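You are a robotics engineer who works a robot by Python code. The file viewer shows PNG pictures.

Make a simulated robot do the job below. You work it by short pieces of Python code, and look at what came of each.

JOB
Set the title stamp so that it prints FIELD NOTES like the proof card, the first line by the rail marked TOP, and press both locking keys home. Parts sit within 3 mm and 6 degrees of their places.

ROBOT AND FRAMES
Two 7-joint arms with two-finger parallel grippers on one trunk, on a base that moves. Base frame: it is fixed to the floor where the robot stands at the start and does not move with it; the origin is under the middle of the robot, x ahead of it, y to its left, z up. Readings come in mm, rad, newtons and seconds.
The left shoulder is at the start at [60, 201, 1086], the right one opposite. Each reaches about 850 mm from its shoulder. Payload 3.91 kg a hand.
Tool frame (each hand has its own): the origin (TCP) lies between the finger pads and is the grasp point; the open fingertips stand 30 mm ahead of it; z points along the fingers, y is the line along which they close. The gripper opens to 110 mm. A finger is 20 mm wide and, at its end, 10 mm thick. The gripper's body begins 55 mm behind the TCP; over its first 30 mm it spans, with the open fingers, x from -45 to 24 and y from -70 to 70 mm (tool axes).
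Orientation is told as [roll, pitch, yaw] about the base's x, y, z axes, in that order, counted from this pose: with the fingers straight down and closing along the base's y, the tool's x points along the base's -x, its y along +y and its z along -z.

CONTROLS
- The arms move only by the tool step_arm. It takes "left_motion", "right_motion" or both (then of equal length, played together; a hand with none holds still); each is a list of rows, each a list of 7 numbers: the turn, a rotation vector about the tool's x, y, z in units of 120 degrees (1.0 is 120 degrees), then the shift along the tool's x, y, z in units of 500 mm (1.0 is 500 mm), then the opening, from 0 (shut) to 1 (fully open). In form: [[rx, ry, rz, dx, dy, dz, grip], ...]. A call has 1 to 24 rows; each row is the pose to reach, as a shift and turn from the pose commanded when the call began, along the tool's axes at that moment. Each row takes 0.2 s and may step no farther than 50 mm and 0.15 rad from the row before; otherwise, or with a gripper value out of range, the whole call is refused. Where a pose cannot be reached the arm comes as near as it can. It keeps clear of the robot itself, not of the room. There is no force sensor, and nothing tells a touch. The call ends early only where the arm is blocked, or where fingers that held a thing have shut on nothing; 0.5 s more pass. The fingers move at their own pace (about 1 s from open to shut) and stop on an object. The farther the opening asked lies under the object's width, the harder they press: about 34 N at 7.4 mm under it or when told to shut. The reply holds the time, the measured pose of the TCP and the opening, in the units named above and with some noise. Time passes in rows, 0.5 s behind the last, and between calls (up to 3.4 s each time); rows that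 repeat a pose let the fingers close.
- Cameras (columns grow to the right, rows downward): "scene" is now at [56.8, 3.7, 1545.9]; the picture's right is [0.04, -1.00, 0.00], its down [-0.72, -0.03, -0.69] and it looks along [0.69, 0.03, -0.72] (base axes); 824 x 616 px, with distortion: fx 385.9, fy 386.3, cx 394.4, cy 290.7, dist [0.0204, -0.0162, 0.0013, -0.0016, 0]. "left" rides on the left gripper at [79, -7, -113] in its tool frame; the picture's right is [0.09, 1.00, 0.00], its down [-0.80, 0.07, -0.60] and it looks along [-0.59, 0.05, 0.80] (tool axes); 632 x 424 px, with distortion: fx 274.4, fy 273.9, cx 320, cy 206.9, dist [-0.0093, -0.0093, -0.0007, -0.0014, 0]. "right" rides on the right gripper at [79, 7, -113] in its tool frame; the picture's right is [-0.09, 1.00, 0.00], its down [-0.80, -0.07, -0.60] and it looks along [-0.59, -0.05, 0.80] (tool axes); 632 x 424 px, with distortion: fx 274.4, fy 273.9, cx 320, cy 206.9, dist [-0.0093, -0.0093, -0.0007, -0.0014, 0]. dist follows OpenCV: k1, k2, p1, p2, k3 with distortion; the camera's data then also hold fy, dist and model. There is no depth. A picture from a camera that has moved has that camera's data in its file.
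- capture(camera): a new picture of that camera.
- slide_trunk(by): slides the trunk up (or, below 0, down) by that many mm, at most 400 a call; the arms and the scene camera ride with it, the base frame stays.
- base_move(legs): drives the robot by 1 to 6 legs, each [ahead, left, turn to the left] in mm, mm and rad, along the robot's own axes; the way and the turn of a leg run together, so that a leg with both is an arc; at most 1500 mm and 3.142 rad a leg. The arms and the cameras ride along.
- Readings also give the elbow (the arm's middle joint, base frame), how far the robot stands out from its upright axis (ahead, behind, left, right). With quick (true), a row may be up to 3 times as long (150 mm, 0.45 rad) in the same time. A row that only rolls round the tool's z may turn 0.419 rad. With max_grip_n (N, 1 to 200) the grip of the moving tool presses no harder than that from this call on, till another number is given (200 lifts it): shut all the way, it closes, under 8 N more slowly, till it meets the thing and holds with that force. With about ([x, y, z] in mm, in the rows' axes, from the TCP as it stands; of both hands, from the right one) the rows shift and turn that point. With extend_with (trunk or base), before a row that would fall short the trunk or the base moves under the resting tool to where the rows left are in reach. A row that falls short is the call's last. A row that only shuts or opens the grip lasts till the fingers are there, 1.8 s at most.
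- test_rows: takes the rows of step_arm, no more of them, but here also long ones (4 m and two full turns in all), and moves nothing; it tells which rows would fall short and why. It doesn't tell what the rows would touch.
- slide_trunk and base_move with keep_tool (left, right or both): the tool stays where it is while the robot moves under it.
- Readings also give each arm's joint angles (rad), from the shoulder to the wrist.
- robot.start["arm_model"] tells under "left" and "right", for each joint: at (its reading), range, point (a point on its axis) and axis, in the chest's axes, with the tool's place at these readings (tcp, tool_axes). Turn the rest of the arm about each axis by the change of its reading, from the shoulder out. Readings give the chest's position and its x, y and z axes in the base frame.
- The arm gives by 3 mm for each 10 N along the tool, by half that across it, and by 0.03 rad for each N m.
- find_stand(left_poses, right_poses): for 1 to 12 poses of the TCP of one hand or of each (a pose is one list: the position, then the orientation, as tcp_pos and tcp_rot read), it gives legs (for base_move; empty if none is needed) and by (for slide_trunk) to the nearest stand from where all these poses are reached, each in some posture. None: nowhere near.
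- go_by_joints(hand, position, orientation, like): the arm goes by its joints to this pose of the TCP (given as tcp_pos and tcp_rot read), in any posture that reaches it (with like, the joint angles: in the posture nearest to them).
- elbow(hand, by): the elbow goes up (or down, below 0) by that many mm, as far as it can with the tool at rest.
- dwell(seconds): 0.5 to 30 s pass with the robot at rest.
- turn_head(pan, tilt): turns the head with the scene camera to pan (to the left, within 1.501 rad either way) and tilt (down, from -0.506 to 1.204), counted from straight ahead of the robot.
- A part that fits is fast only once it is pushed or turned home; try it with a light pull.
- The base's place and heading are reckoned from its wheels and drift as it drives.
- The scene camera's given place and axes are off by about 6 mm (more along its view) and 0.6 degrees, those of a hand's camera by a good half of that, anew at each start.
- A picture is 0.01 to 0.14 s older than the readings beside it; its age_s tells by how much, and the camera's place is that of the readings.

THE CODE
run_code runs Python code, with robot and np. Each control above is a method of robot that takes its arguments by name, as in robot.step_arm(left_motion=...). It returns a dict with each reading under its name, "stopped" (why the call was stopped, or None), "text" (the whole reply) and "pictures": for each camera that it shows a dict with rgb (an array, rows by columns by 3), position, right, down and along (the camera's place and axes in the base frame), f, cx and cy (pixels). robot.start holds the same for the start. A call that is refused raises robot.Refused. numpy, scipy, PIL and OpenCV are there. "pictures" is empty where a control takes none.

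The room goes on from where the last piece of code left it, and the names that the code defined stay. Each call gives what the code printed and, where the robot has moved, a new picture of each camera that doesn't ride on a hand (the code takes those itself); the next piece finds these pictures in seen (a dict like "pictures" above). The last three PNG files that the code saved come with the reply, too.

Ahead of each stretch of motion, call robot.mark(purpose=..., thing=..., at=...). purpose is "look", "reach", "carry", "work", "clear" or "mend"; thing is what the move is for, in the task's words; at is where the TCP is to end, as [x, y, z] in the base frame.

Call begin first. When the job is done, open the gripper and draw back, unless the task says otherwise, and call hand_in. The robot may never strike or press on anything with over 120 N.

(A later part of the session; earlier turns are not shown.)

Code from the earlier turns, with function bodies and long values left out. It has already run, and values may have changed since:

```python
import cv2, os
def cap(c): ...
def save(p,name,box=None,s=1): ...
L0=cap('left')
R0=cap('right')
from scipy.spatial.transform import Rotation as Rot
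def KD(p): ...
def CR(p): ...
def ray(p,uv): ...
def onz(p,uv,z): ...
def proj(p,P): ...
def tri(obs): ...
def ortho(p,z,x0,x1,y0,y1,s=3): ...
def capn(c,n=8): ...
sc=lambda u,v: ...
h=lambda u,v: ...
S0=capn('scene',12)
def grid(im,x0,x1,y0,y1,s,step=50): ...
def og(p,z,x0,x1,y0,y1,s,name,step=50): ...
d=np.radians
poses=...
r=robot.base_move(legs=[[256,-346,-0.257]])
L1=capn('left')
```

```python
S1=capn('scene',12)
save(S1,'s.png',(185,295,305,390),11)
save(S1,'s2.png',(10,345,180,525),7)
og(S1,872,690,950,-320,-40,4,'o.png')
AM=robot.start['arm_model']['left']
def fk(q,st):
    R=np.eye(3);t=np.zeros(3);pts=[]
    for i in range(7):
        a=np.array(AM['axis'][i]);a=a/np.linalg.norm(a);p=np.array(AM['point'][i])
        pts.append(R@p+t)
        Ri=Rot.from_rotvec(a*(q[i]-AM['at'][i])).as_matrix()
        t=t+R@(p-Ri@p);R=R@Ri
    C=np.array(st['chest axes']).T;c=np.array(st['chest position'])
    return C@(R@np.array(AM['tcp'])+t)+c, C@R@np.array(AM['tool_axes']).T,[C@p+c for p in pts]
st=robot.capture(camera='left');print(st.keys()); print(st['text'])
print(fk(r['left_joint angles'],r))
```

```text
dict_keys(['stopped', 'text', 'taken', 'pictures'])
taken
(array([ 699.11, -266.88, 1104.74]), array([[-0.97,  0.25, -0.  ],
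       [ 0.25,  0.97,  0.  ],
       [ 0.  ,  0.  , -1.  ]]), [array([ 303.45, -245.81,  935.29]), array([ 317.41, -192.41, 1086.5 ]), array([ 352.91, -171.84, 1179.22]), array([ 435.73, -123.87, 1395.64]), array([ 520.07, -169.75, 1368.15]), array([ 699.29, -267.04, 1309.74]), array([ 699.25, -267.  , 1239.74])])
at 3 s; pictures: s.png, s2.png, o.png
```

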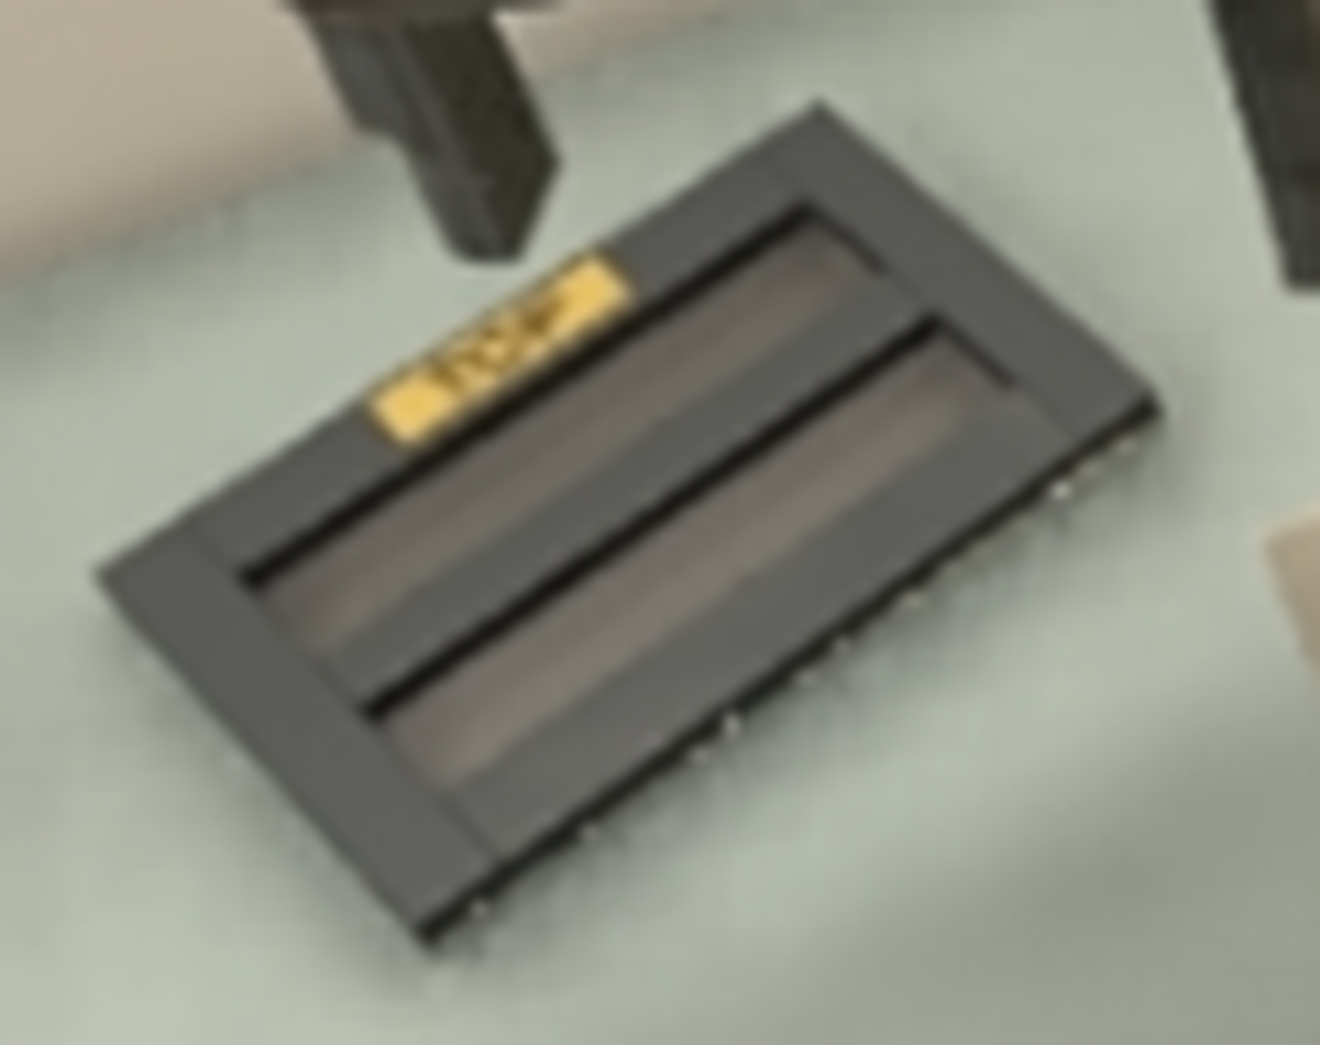

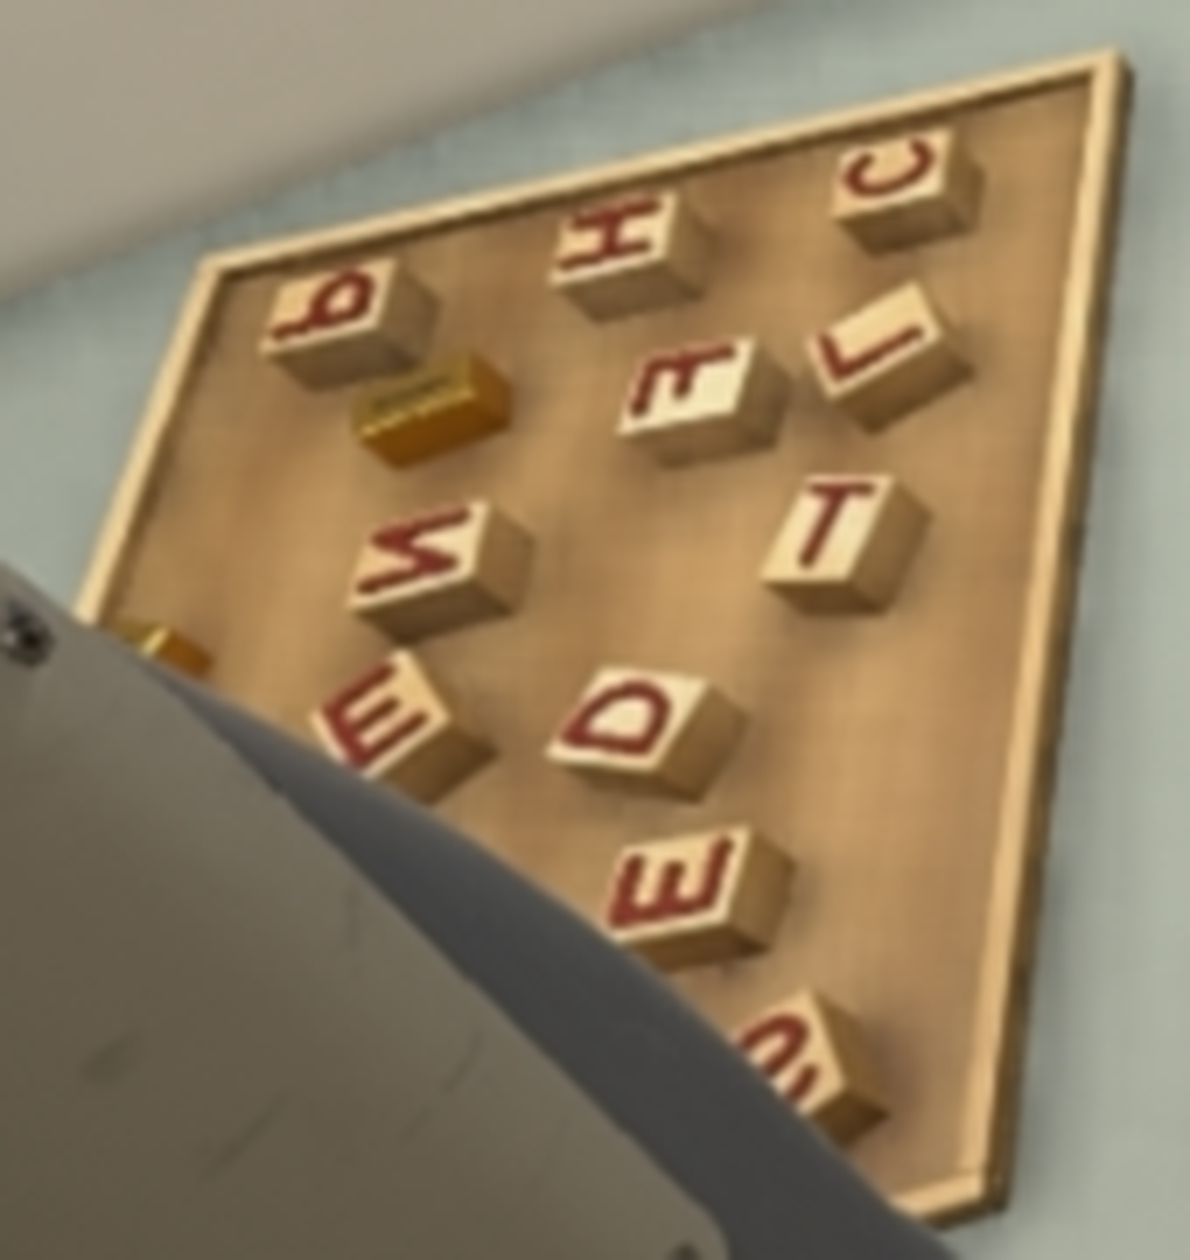

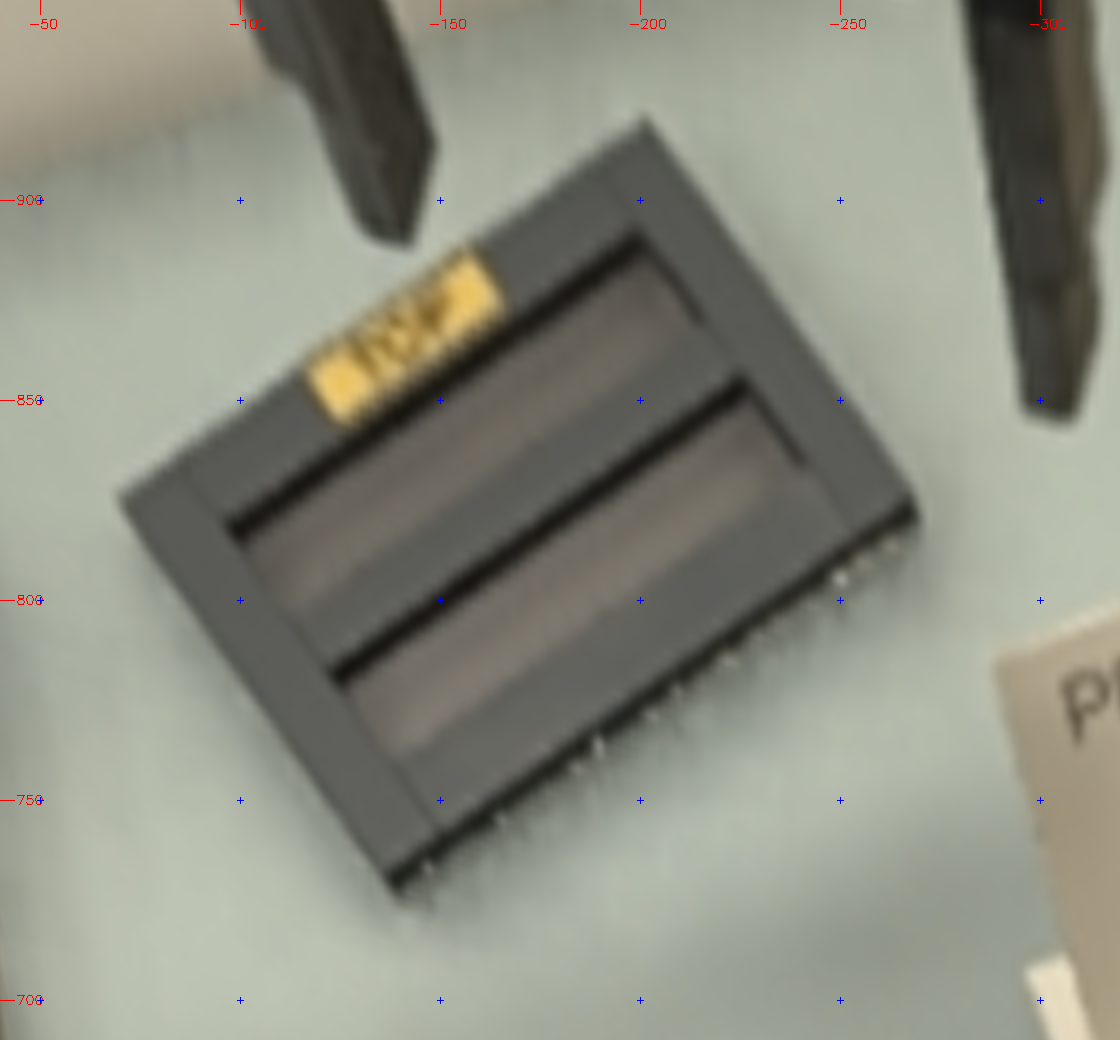

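```python
R0T=np.diag([-1.,1,-1])
def Rt(rot): return Rot.from_euler('xyz',rot).as_matrix()@R0T
def Ry(yaw): return Rt([0,0,np.radians(yaw)])
ST={'r':r,'p':np.array(r['left_tcp_pos'],float),'R':Rt(r['left_tcp_rot']),'yaw':np.degrees(r['left_tcp_rot'][2]),'g':110.}
LOG=[]
def mkrows(seq):
    rows=[]
    for p,yaw,g in seq:
        rv=Rot.from_matrix(ST['R'].T@Ry(yaw)).as_rotvec()/np.radians(120)
        rows.append([float(v) for v in list(rv)+list(ST['R'].T@(np.array(p)-ST['p'])/500)+[np.clip(g/110,0,1)]])
    return rows
def play(seq,**kw):
    r=robot.step_arm(left_motion=mkrows(seq),**kw)
    p,yaw,g=seq[-1]
    ST.update(r=r,p=np.array(p,float),R=Ry(yaw),yaw=yaw,g=g)
    LOG.append((seq[-1],r['left_tcp_pos'],r['left_tcp_rot'],r['left_opening']))
    print('t',r['clock'],'n',len(seq),'cmd',np.array(p),round(yaw,2),'| meas',r['left_tcp_pos'],np.degrees(r['left_tcp_rot']),'open',r['left_opening'],'q',r['left_joint angles'],'STOP' if r['stopped'] else '',r['stopped'] or '')
    if r['stopped']: print(r['text']); raise RuntimeError('stopped')
    return r
def ease(n,a=0.3):
    t=np.linspace(0,1,401); v=np.minimum(1,np.minimum(t,1-t)/a+1e-3); s=np.cumsum(v); s=(s-s[0])/(s[-1]-s[0])
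    return np.interp(np.arange(1,n+1)/n,t,s)
def line(p,yaw=None,g=None,v=40,frm=None,nmin=1):
    p0,y0,g0=frm or (ST['p'],ST['yaw'],ST['g'])
    p=np.array(p,float); yaw=y0 if yaw is None else yaw; g=g0 if g is None else g
    n=max(nmin,int(np.ceil(max(np.linalg.norm(p-p0)/v,abs(yaw-y0)/8.3)/0.7)))
    return [(p0+(p-p0)*s,y0+(yaw-y0)*s,g) for s in ease(n)]
V={'L1':L1}
L1['tcp']=(np.array(r['left_tcp_pos']),np.array(r['left_tcp_rot']))
def look(name,n=8):
    p=capn('left',n); p['tcp']=(np.array(ST['r']['left_tcp_pos']),np.array(ST['r']['left_tcp_rot'])); p['cmd']=(ST['p'].copy(),ST['yaw']); p['open']=ST['r']['left_opening']; V[name]=p; return p
robot.mark(purpose='reach',thing='letter block F, passing over the title stamp',at=[785,-160,985])
play(line([785,-160,985],-8))
L2=look('L2'); save(L2,'l.png',None,2); og(L2,872,710,940,-290,-50,5,'o.png')
for i in range(4):
    q=cap('left');print(q['position'],np.round(q['along']*1000,1),np.round(q['right']*1000,1))
```

```text
t 5.4 n 7 cmd [ 785. -160.  985.] -8.0 | meas [783.0, -160.5, 988.2] [ 0.23  0.17 -8.37] open 110.1 q [0.134, 0.543, -0.133, 1.489, -0.318, 1.049, 0.016]  
[ 705.5 -155.9 1101.5] [ 590.6  -31.4 -806.4] [ 56.2 998.4   2.3]
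[ 705.5 -155.9 1101.5] [ 590.6  -31.4 -806.4] [ 56.2 998.4   2.3]
[ 705.5 -155.9 1101.5] [ 590.6  -31.4 -806.4] [ 56.2 998.4   2.3]
[ 705.5 -155.9 1101.5] [ 590.6  -31.4 -806.4] [ 56.2 998.4   2.3]
at 5 s; pictures: scene, l.png, o.png
```

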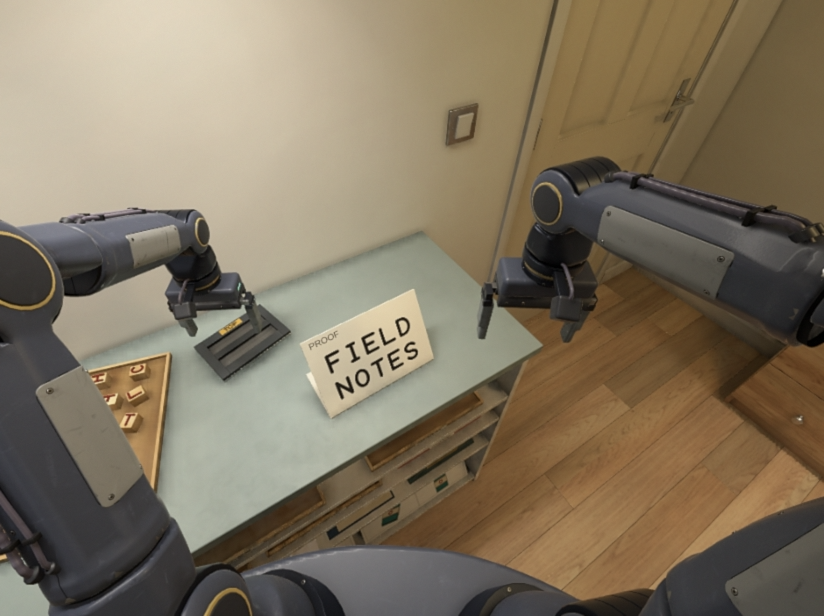

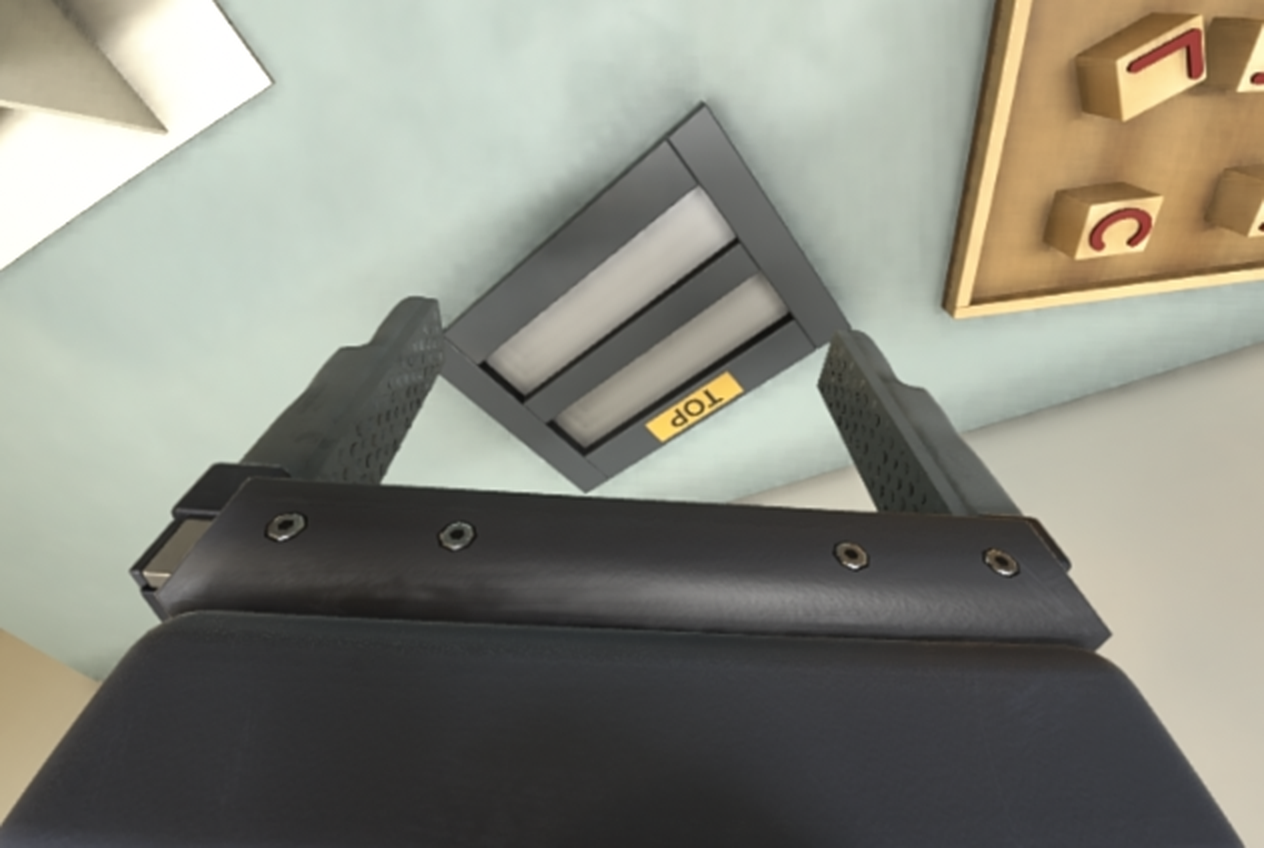

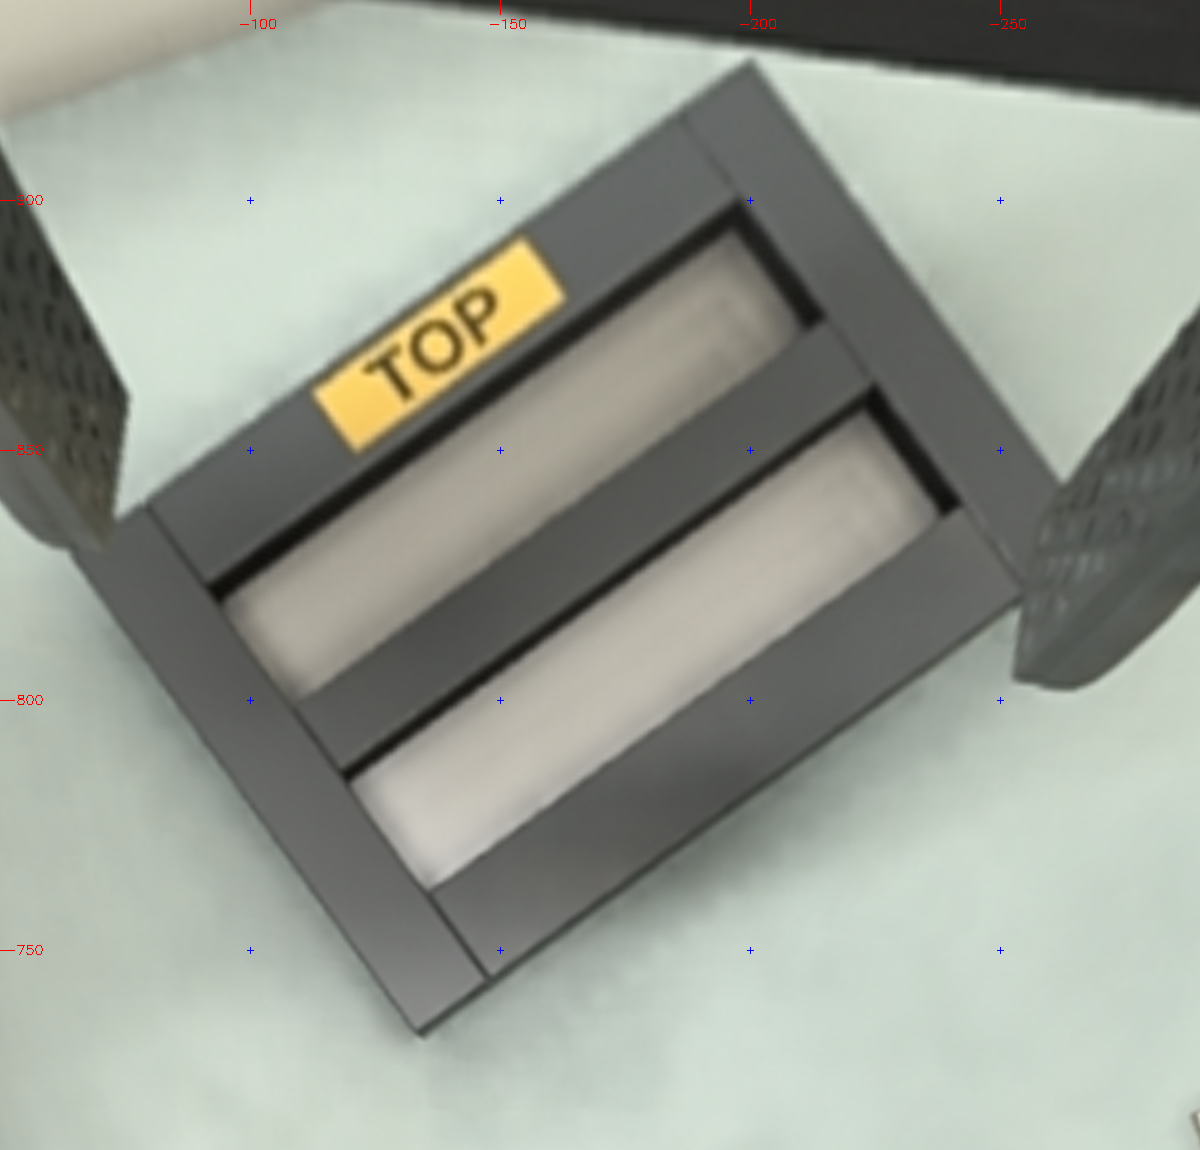

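```python
print(ST['r']['text'])
q=cap('left');print(q['position'],np.round(q['along']*1000,1),np.round(q['right']*1000,1))
for p in [L1,L2]:
    R=Rt(p['tcp'][1]); print(R.T@(p['position']-p['tcp'][0])); print(np.round(R.T@CR(p)*1000,1))
R=Rt(robot.start['left_tcp_rot']); print(R.T@(L0['position']-robot.start['left_tcp_pos'])); print(np.round(R.T@CR(L0)*1000,1))
src=np.float32([[300,343],[414,288],[434,358],[330,418]]);dst=np.float32([[50,50],[1010,50],[1010,690],[50,690]])
save(cv2.warpPerspective(S1['rgb'],cv2.getPerspectiveTransform(src,dst),(1060,740),flags=cv2.INTER_CUBIC),'c.png')
```

```text
clock: 5.4
left_tcp_pos: [783.0, -160.5, 988.2]
left_tcp_rot: [0.004, 0.003, -0.146]
left_opening: 110.1
left_joint angles: [0.134, 0.543, -0.133, 1.489, -0.318, 1.049, 0.016]
left_elbow: [515.8, -119.1, 1348.8]
right_tcp_pos: [565.6, -635.6, 1123.8]
right_tcp_rot: [-0.001, 0.001, -0.258]
right_opening: 109.9
right_joint angles: [-0.204, 0.239, 0.141, 1.702, -0.372, 1.342, 0.454]
right_elbow: [267.1, -694.4, 1399.4]
left joints allow a turn about the tool's z of: [3.316, -3.84]
trunk travel left (down, up): [-530.0, 60.0]
robot x, y, heading: [210.4, -372.6, -0.256]
stands out: [550.0, 287.0, 421.0, 370.0]
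chest position: [210.2, -371.9, 1086.3]
chest axes: [[0.9674, -0.2533, -0.0018], [0.2533, 0.9674, -0.0003], [0.0018, -0.0002, 1.0]]
head pan, tilt: [0.042, 0.806]
[ 705.5 -155.9 1101.5] [ 590.6  -31.4 -806.4] [ 56.2 998.4   2.3]
[  77.54   -7.06 -111.82]
[[  87.  -802.2 -590.7]
 [ 996.2   69.9   51.8]
 [  -0.2 -593.   805.2]]
[  77.68   -6.27 -113.09]
[[  89.6 -801.5 -591.3]
 [ 996.    73.3   51.6]
 [   2.  -593.5  804.8]]
[  78.23   -5.1  -112.54]
[[  90.3 -799.8 -593.5]
 [ 995.9   72.3   54.2]
 [  -0.4 -596.   803. ]]
at 5 s; pictures: c.png
```

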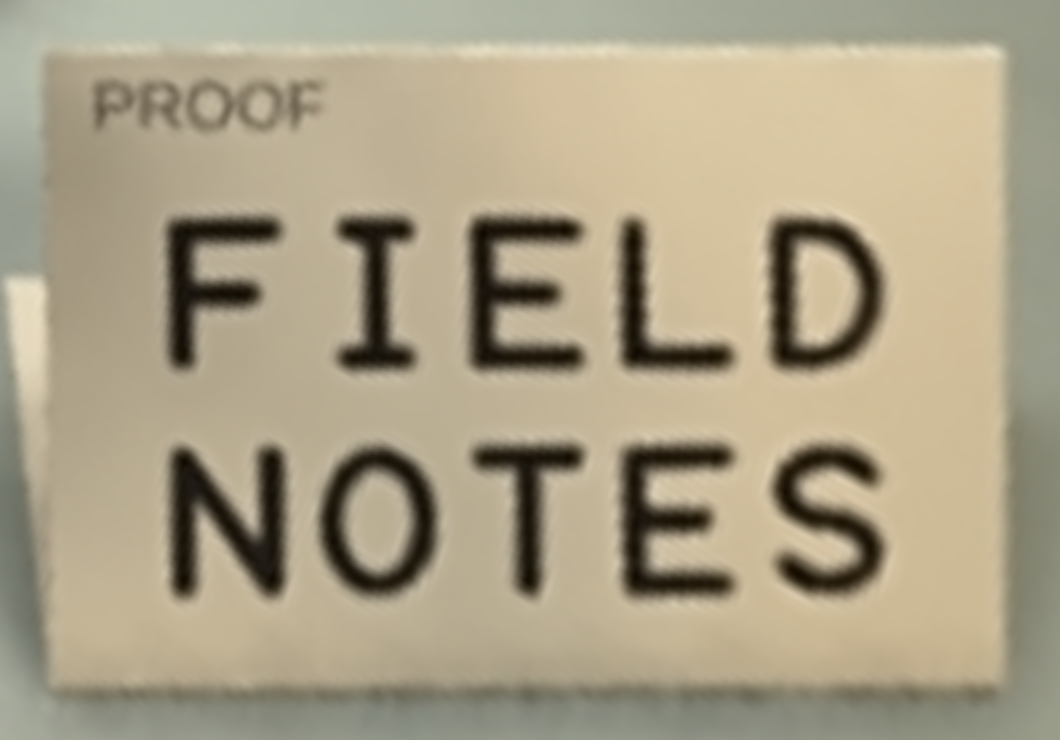

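```python
a_,b_=np.arcsin(0.0883),np.arcsin(0.5941)
RC=np.array([[np.sin(a_),np.cos(a_),0],[-np.cos(b_)*np.cos(a_),np.cos(b_)*np.sin(a_),-np.sin(b_)],[-np.sin(b_)*np.cos(a_),np.sin(b_)*np.sin(a_),np.cos(b_)]]).T
TC=np.array([78.7,-6.9,-112.8])
def toolpose(p):
    R=CR(p)@RC.T; return p['position']-R@TC,R
def rpy(R): return Rot.from_matrix(R@R0T).as_euler('xyz',degrees=True)
def showtool(p):
    t,R=toolpose(p); print('tool by camera',t,rpy(R))
for p in [L0,L1,L2]: showtool(p)
robot.mark(purpose='reach',thing='letter block F',at=[715,62,955])
play(line([715,62,955],2,40))
L3=look('L3'); showtool(L3); save(L3,'l.png',None,2); og(L3,885,630,830,-50,220,5,'o.png')
```

```text
tool by camera [ 450.92  227.03 1102.83] [ 0.04 -0.02  0.12]
tool by camera [ 701.62 -267.1  1103.41] [  0.01   0.14 -14.68]
tool by camera [ 784.01 -160.14  988.44] [ 0.11  0.2  -8.29]
t 7.6 n 9 cmd [715.  62. 955.] 2.0 | meas [714.2, 61.4, 956.0] [-0.11  0.17  1.89] open 40.3 q [0.599, 0.456, -0.216, 1.499, -0.182, 0.956, -0.408]  
tool by camera [715.7   61.92 955.4 ] [-0.19 -0.02  1.75]
at 8 s; pictures: scene, l.png, o.png
```

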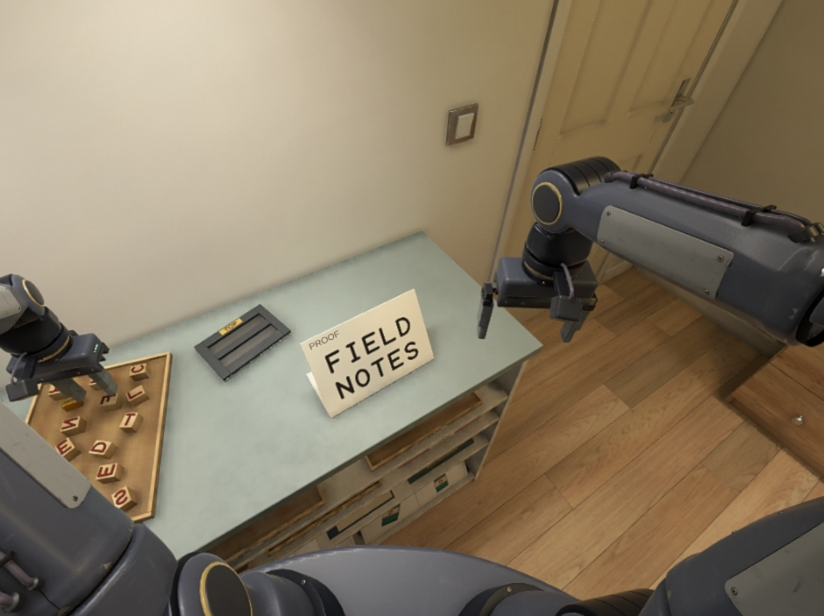

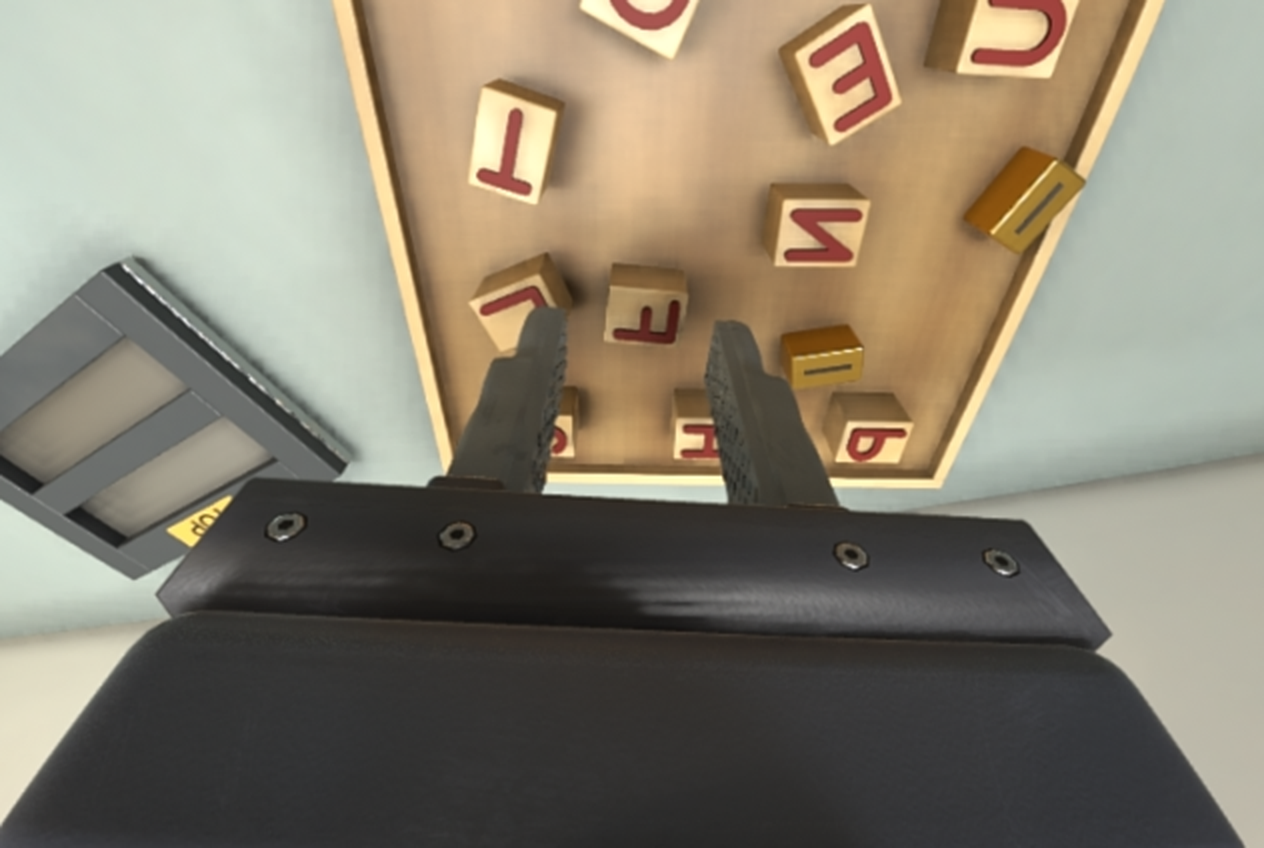

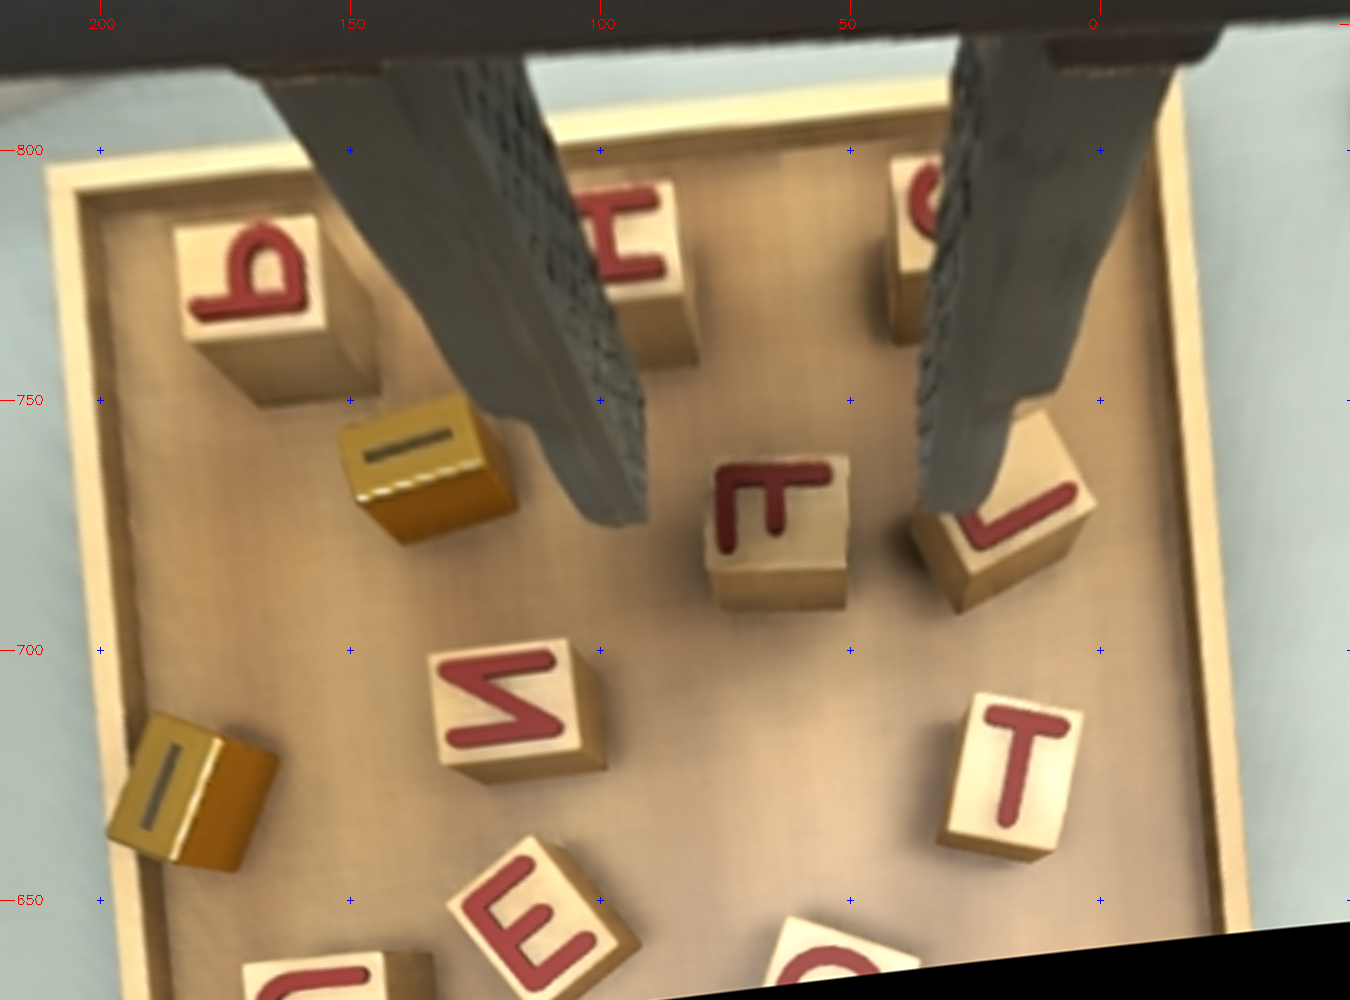

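```python
from scipy.ndimage import map_coordinates, gaussian_filter
def frame(x,y,th):
    t=np.radians(th); return np.array([x,y,0.]),np.array([[np.sin(t),np.cos(t),0],[-np.cos(t),np.sin(t),0],[0,0,1]])  # cols: u(right), v(up), z
PAR=dict(sx=831.1,sy=-166.9,sth=35.7,sz=872,sL=131.3,sW=29.4,sP=46.2,sD=7,sLo=168,sWo=119,
 bW=22.3,bH=28.3,bz=885,bz0=861,kW=16,kH=27,kz=885,
 c0=0,c1=0,c2=0,c3=0,c4=0,c5=0)
BL=dict(F=(727.6,64.4,91),L=(732,19,-60),T=(676,17.5,-10),N=(689.5,119,96),E1=(645,112.5,-141),P=(774.5,170,-86),H=(782,99,95),C=(789,27,-86),K1=(740.5,138,106),K2=(672.5,187.5,-23))
for k,v in BL.items(): PAR[k+'x'],PAR[k+'y'],PAR[k+'t']=v
def cam(p,P=None,name=None):
    P=P or PAR
    t,R=toolpose(p)
    if name and name+'_0' in P:
        t=t+np.array([P[name+'_%d'%i] for i in range(3)]); R=Rot.from_rotvec(np.radians([P[name+'_%d'%i] for i in range(3,6)])).as_matrix()@R
    Rc=R@Rot.from_rotvec(np.radians([P['c3'],P['c4'],P['c5']])).as_matrix()@RC
    q=dict(p); q.update(position=t+R@(TC+[P['c0'],P['c1'],P['c2']]),right=Rc[:,0],down=Rc[:,1],along=Rc[:,2],tp=t,tR=R); return q
def stamp_edges(P):
    o,R=frame(P['sx'],P['sy'],P['sth']);E=[]
    for s in (1,-1):
        for z in (P['sz'],P['sz']-P['sD']):
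            c=[np.array([a*P['sL']/2,s*P['sP']/2+b*P['sW']/2,z]) for a,b in((-1,1),(1,1),(1,-1),(-1,-1))]
            E+=[(c[i],c[(i+1)%4]) for i in range(4)]
    c=[np.array([a*P['sLo']/2,b*P['sWo']/2,P['sz']]) for a,b in((-1,1),(1,1),(1,-1),(-1,-1))]
    E+=[(c[i],c[(i+1)%4]) for i in range(4)]
    return np.array(E)@R.T+o
PLACED=set()
def bdim(P,k):
    key=k[0]=='K'
    w,hh,z1=(P['kW'],P['kH'],P['kz']) if key else (P['bW'],P['bH'],P['bz'])
    z0=P['bz0']
    if k.endswith('s'): dz=P['sz']-P['sD']-z0+P.get(k+'z',0); z0+=dz;z1+=dz
    return w,hh,z0,z1
def block_edges(P,k):
    o,R=frame(P[k+'x'],P[k+'y'],P[k+'t']);w,hh,z0,z1=bdim(P,k);E=[];cs=[]
    for z in (z1,z0):
        c=[np.array([a*w/2,b*hh/2,z]) for a,b in((-1,1),(1,1),(1,-1),(-1,-1))];cs.append(c)
        E+=[(c[i],c[(i+1)%4]) for i in range(4)]
    E+=[(cs[0][i],cs[1][i]) for i in range(4)]
    return np.array(E)@R.T+o
def edges(P,k): return stamp_edges(P) if k=='stamp' else block_edges(P,k)
def boxes(P,objs,c):
    B=[]
    for k in objs:
        if k=='stamp':
            o,R=frame(P['sx'],P['sy'],P['sth']);z1=P['sz']-.1;z0=z1-12;L=P['sL']/2+.1;Lo=P['sLo']/2-.1;a=(P['sP']-P['sW'])/2-.1;b=(P['sP']+P['sW'])/2+.1;Wo=P['sWo']/2-.1
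            for lo,hi in [((-Lo,-a),(Lo,a)),((-Lo,b),(Lo,Wo)),((-Lo,-Wo),(Lo,-b)),((-Lo,-Wo),(-L,Wo)),((L,-Wo),(Lo,Wo))]: B.append((o,R,np.r_[lo,z0],np.r_[hi,z1]))
        else:
            o,R=frame(P[k+'x'],P[k+'y'],P[k+'t']);w,hh,z0,z1=bdim(P,k)
            B.append((o,R,np.array([-w/2+.1,-hh/2+.1,z0+.1]),np.array([w/2-.1,hh/2-.1,z1-.1])))
    g=c['open']/2
    B.append((c['tp'],c['tR'],np.array([-60,-85,-110]),np.array([28,85,-52])))
    B.append((c['tp'],c['tR'],np.array([-16,g-4,-60]),np.array([16,g+24,33])))
    B.append((c['tp'],c['tR'],np.array([-16,-g-24,-60]),np.array([16,-g+4,33])))
    if c.get('held'): B.append((c['tp'],c['tR'],np.array([-15,-18,10]),np.array([15,18,48])))
    return B
def visible(X,c,B):
    ok=np.ones(len(X),bool)
    for o,R,lo,hi in B:
        a=(c['position']-o)@R;dd=(X-o)@R-a;dd[np.abs(dd)<1e-9]=1e-9
        t1=(lo-a)/dd;t2=(hi-a)/dd
        tn=np.minimum(t1,t2).max(1);tf=np.maximum(t1,t2).min(1)
        ok&=~((tn<tf)&(tn<1)&(tf>0))
    uv=proj(c,X);Q=(X-c['position'])@CR(c)
    return ok&(uv[:,0]>5)&(uv[:,0]<626)&(uv[:,1]>5)&(uv[:,1]<418)&(Q[:,2]>0.5*np.linalg.norm(Q,axis=1))
def overlay(name,objs,box=None,s=4,fn='ov.png',M=None):
    p=V[name];c=cam(p,PAR,name);box=box or (0,0,632,300)
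    im=cv2.resize(p['rgb'][box[1]:box[3],box[0]:box[2]],None,fx=s,fy=s,interpolation=cv2.INTER_CUBIC);B=boxes(PAR,objs,c)
    for k in objs:
        for a,b in edges(PAR,k):
            X=a+(b-a)*np.linspace(0,1,max(4,int(np.linalg.norm(b-a)/1.5)))[:,None];X=X[visible(X,c,B)]
            if len(X):
                for u in (proj(c,X)-box[:2]+.5)*s-.5: cv2.circle(im,(int(u[0]*16),int(u[1]*16)),12,(0,255,0),-1,cv2.LINE_AA,4)
    if M:
        for m in M:
            if m[0]==name:
                for u in (m[4]-box[:2]+.5)*s-.5: cv2.circle(im,(int(u[0]*16),int(u[1]*16)),20,(255,0,255),-1,cv2.LINE_AA,4)
    save(im,fn)
L1['open']=110
ALL=['stamp']+list(BL)
overlay('L1',ALL,(320,0,632,240),5,'a.png');overlay('L2',ALL,(210,0,632,260),4,'b.png');overlay('L3',ALL,(0,0,560,300),3,'c.png')
```

```text
at 8 s; pictures: a.png, b.png, c.png
```

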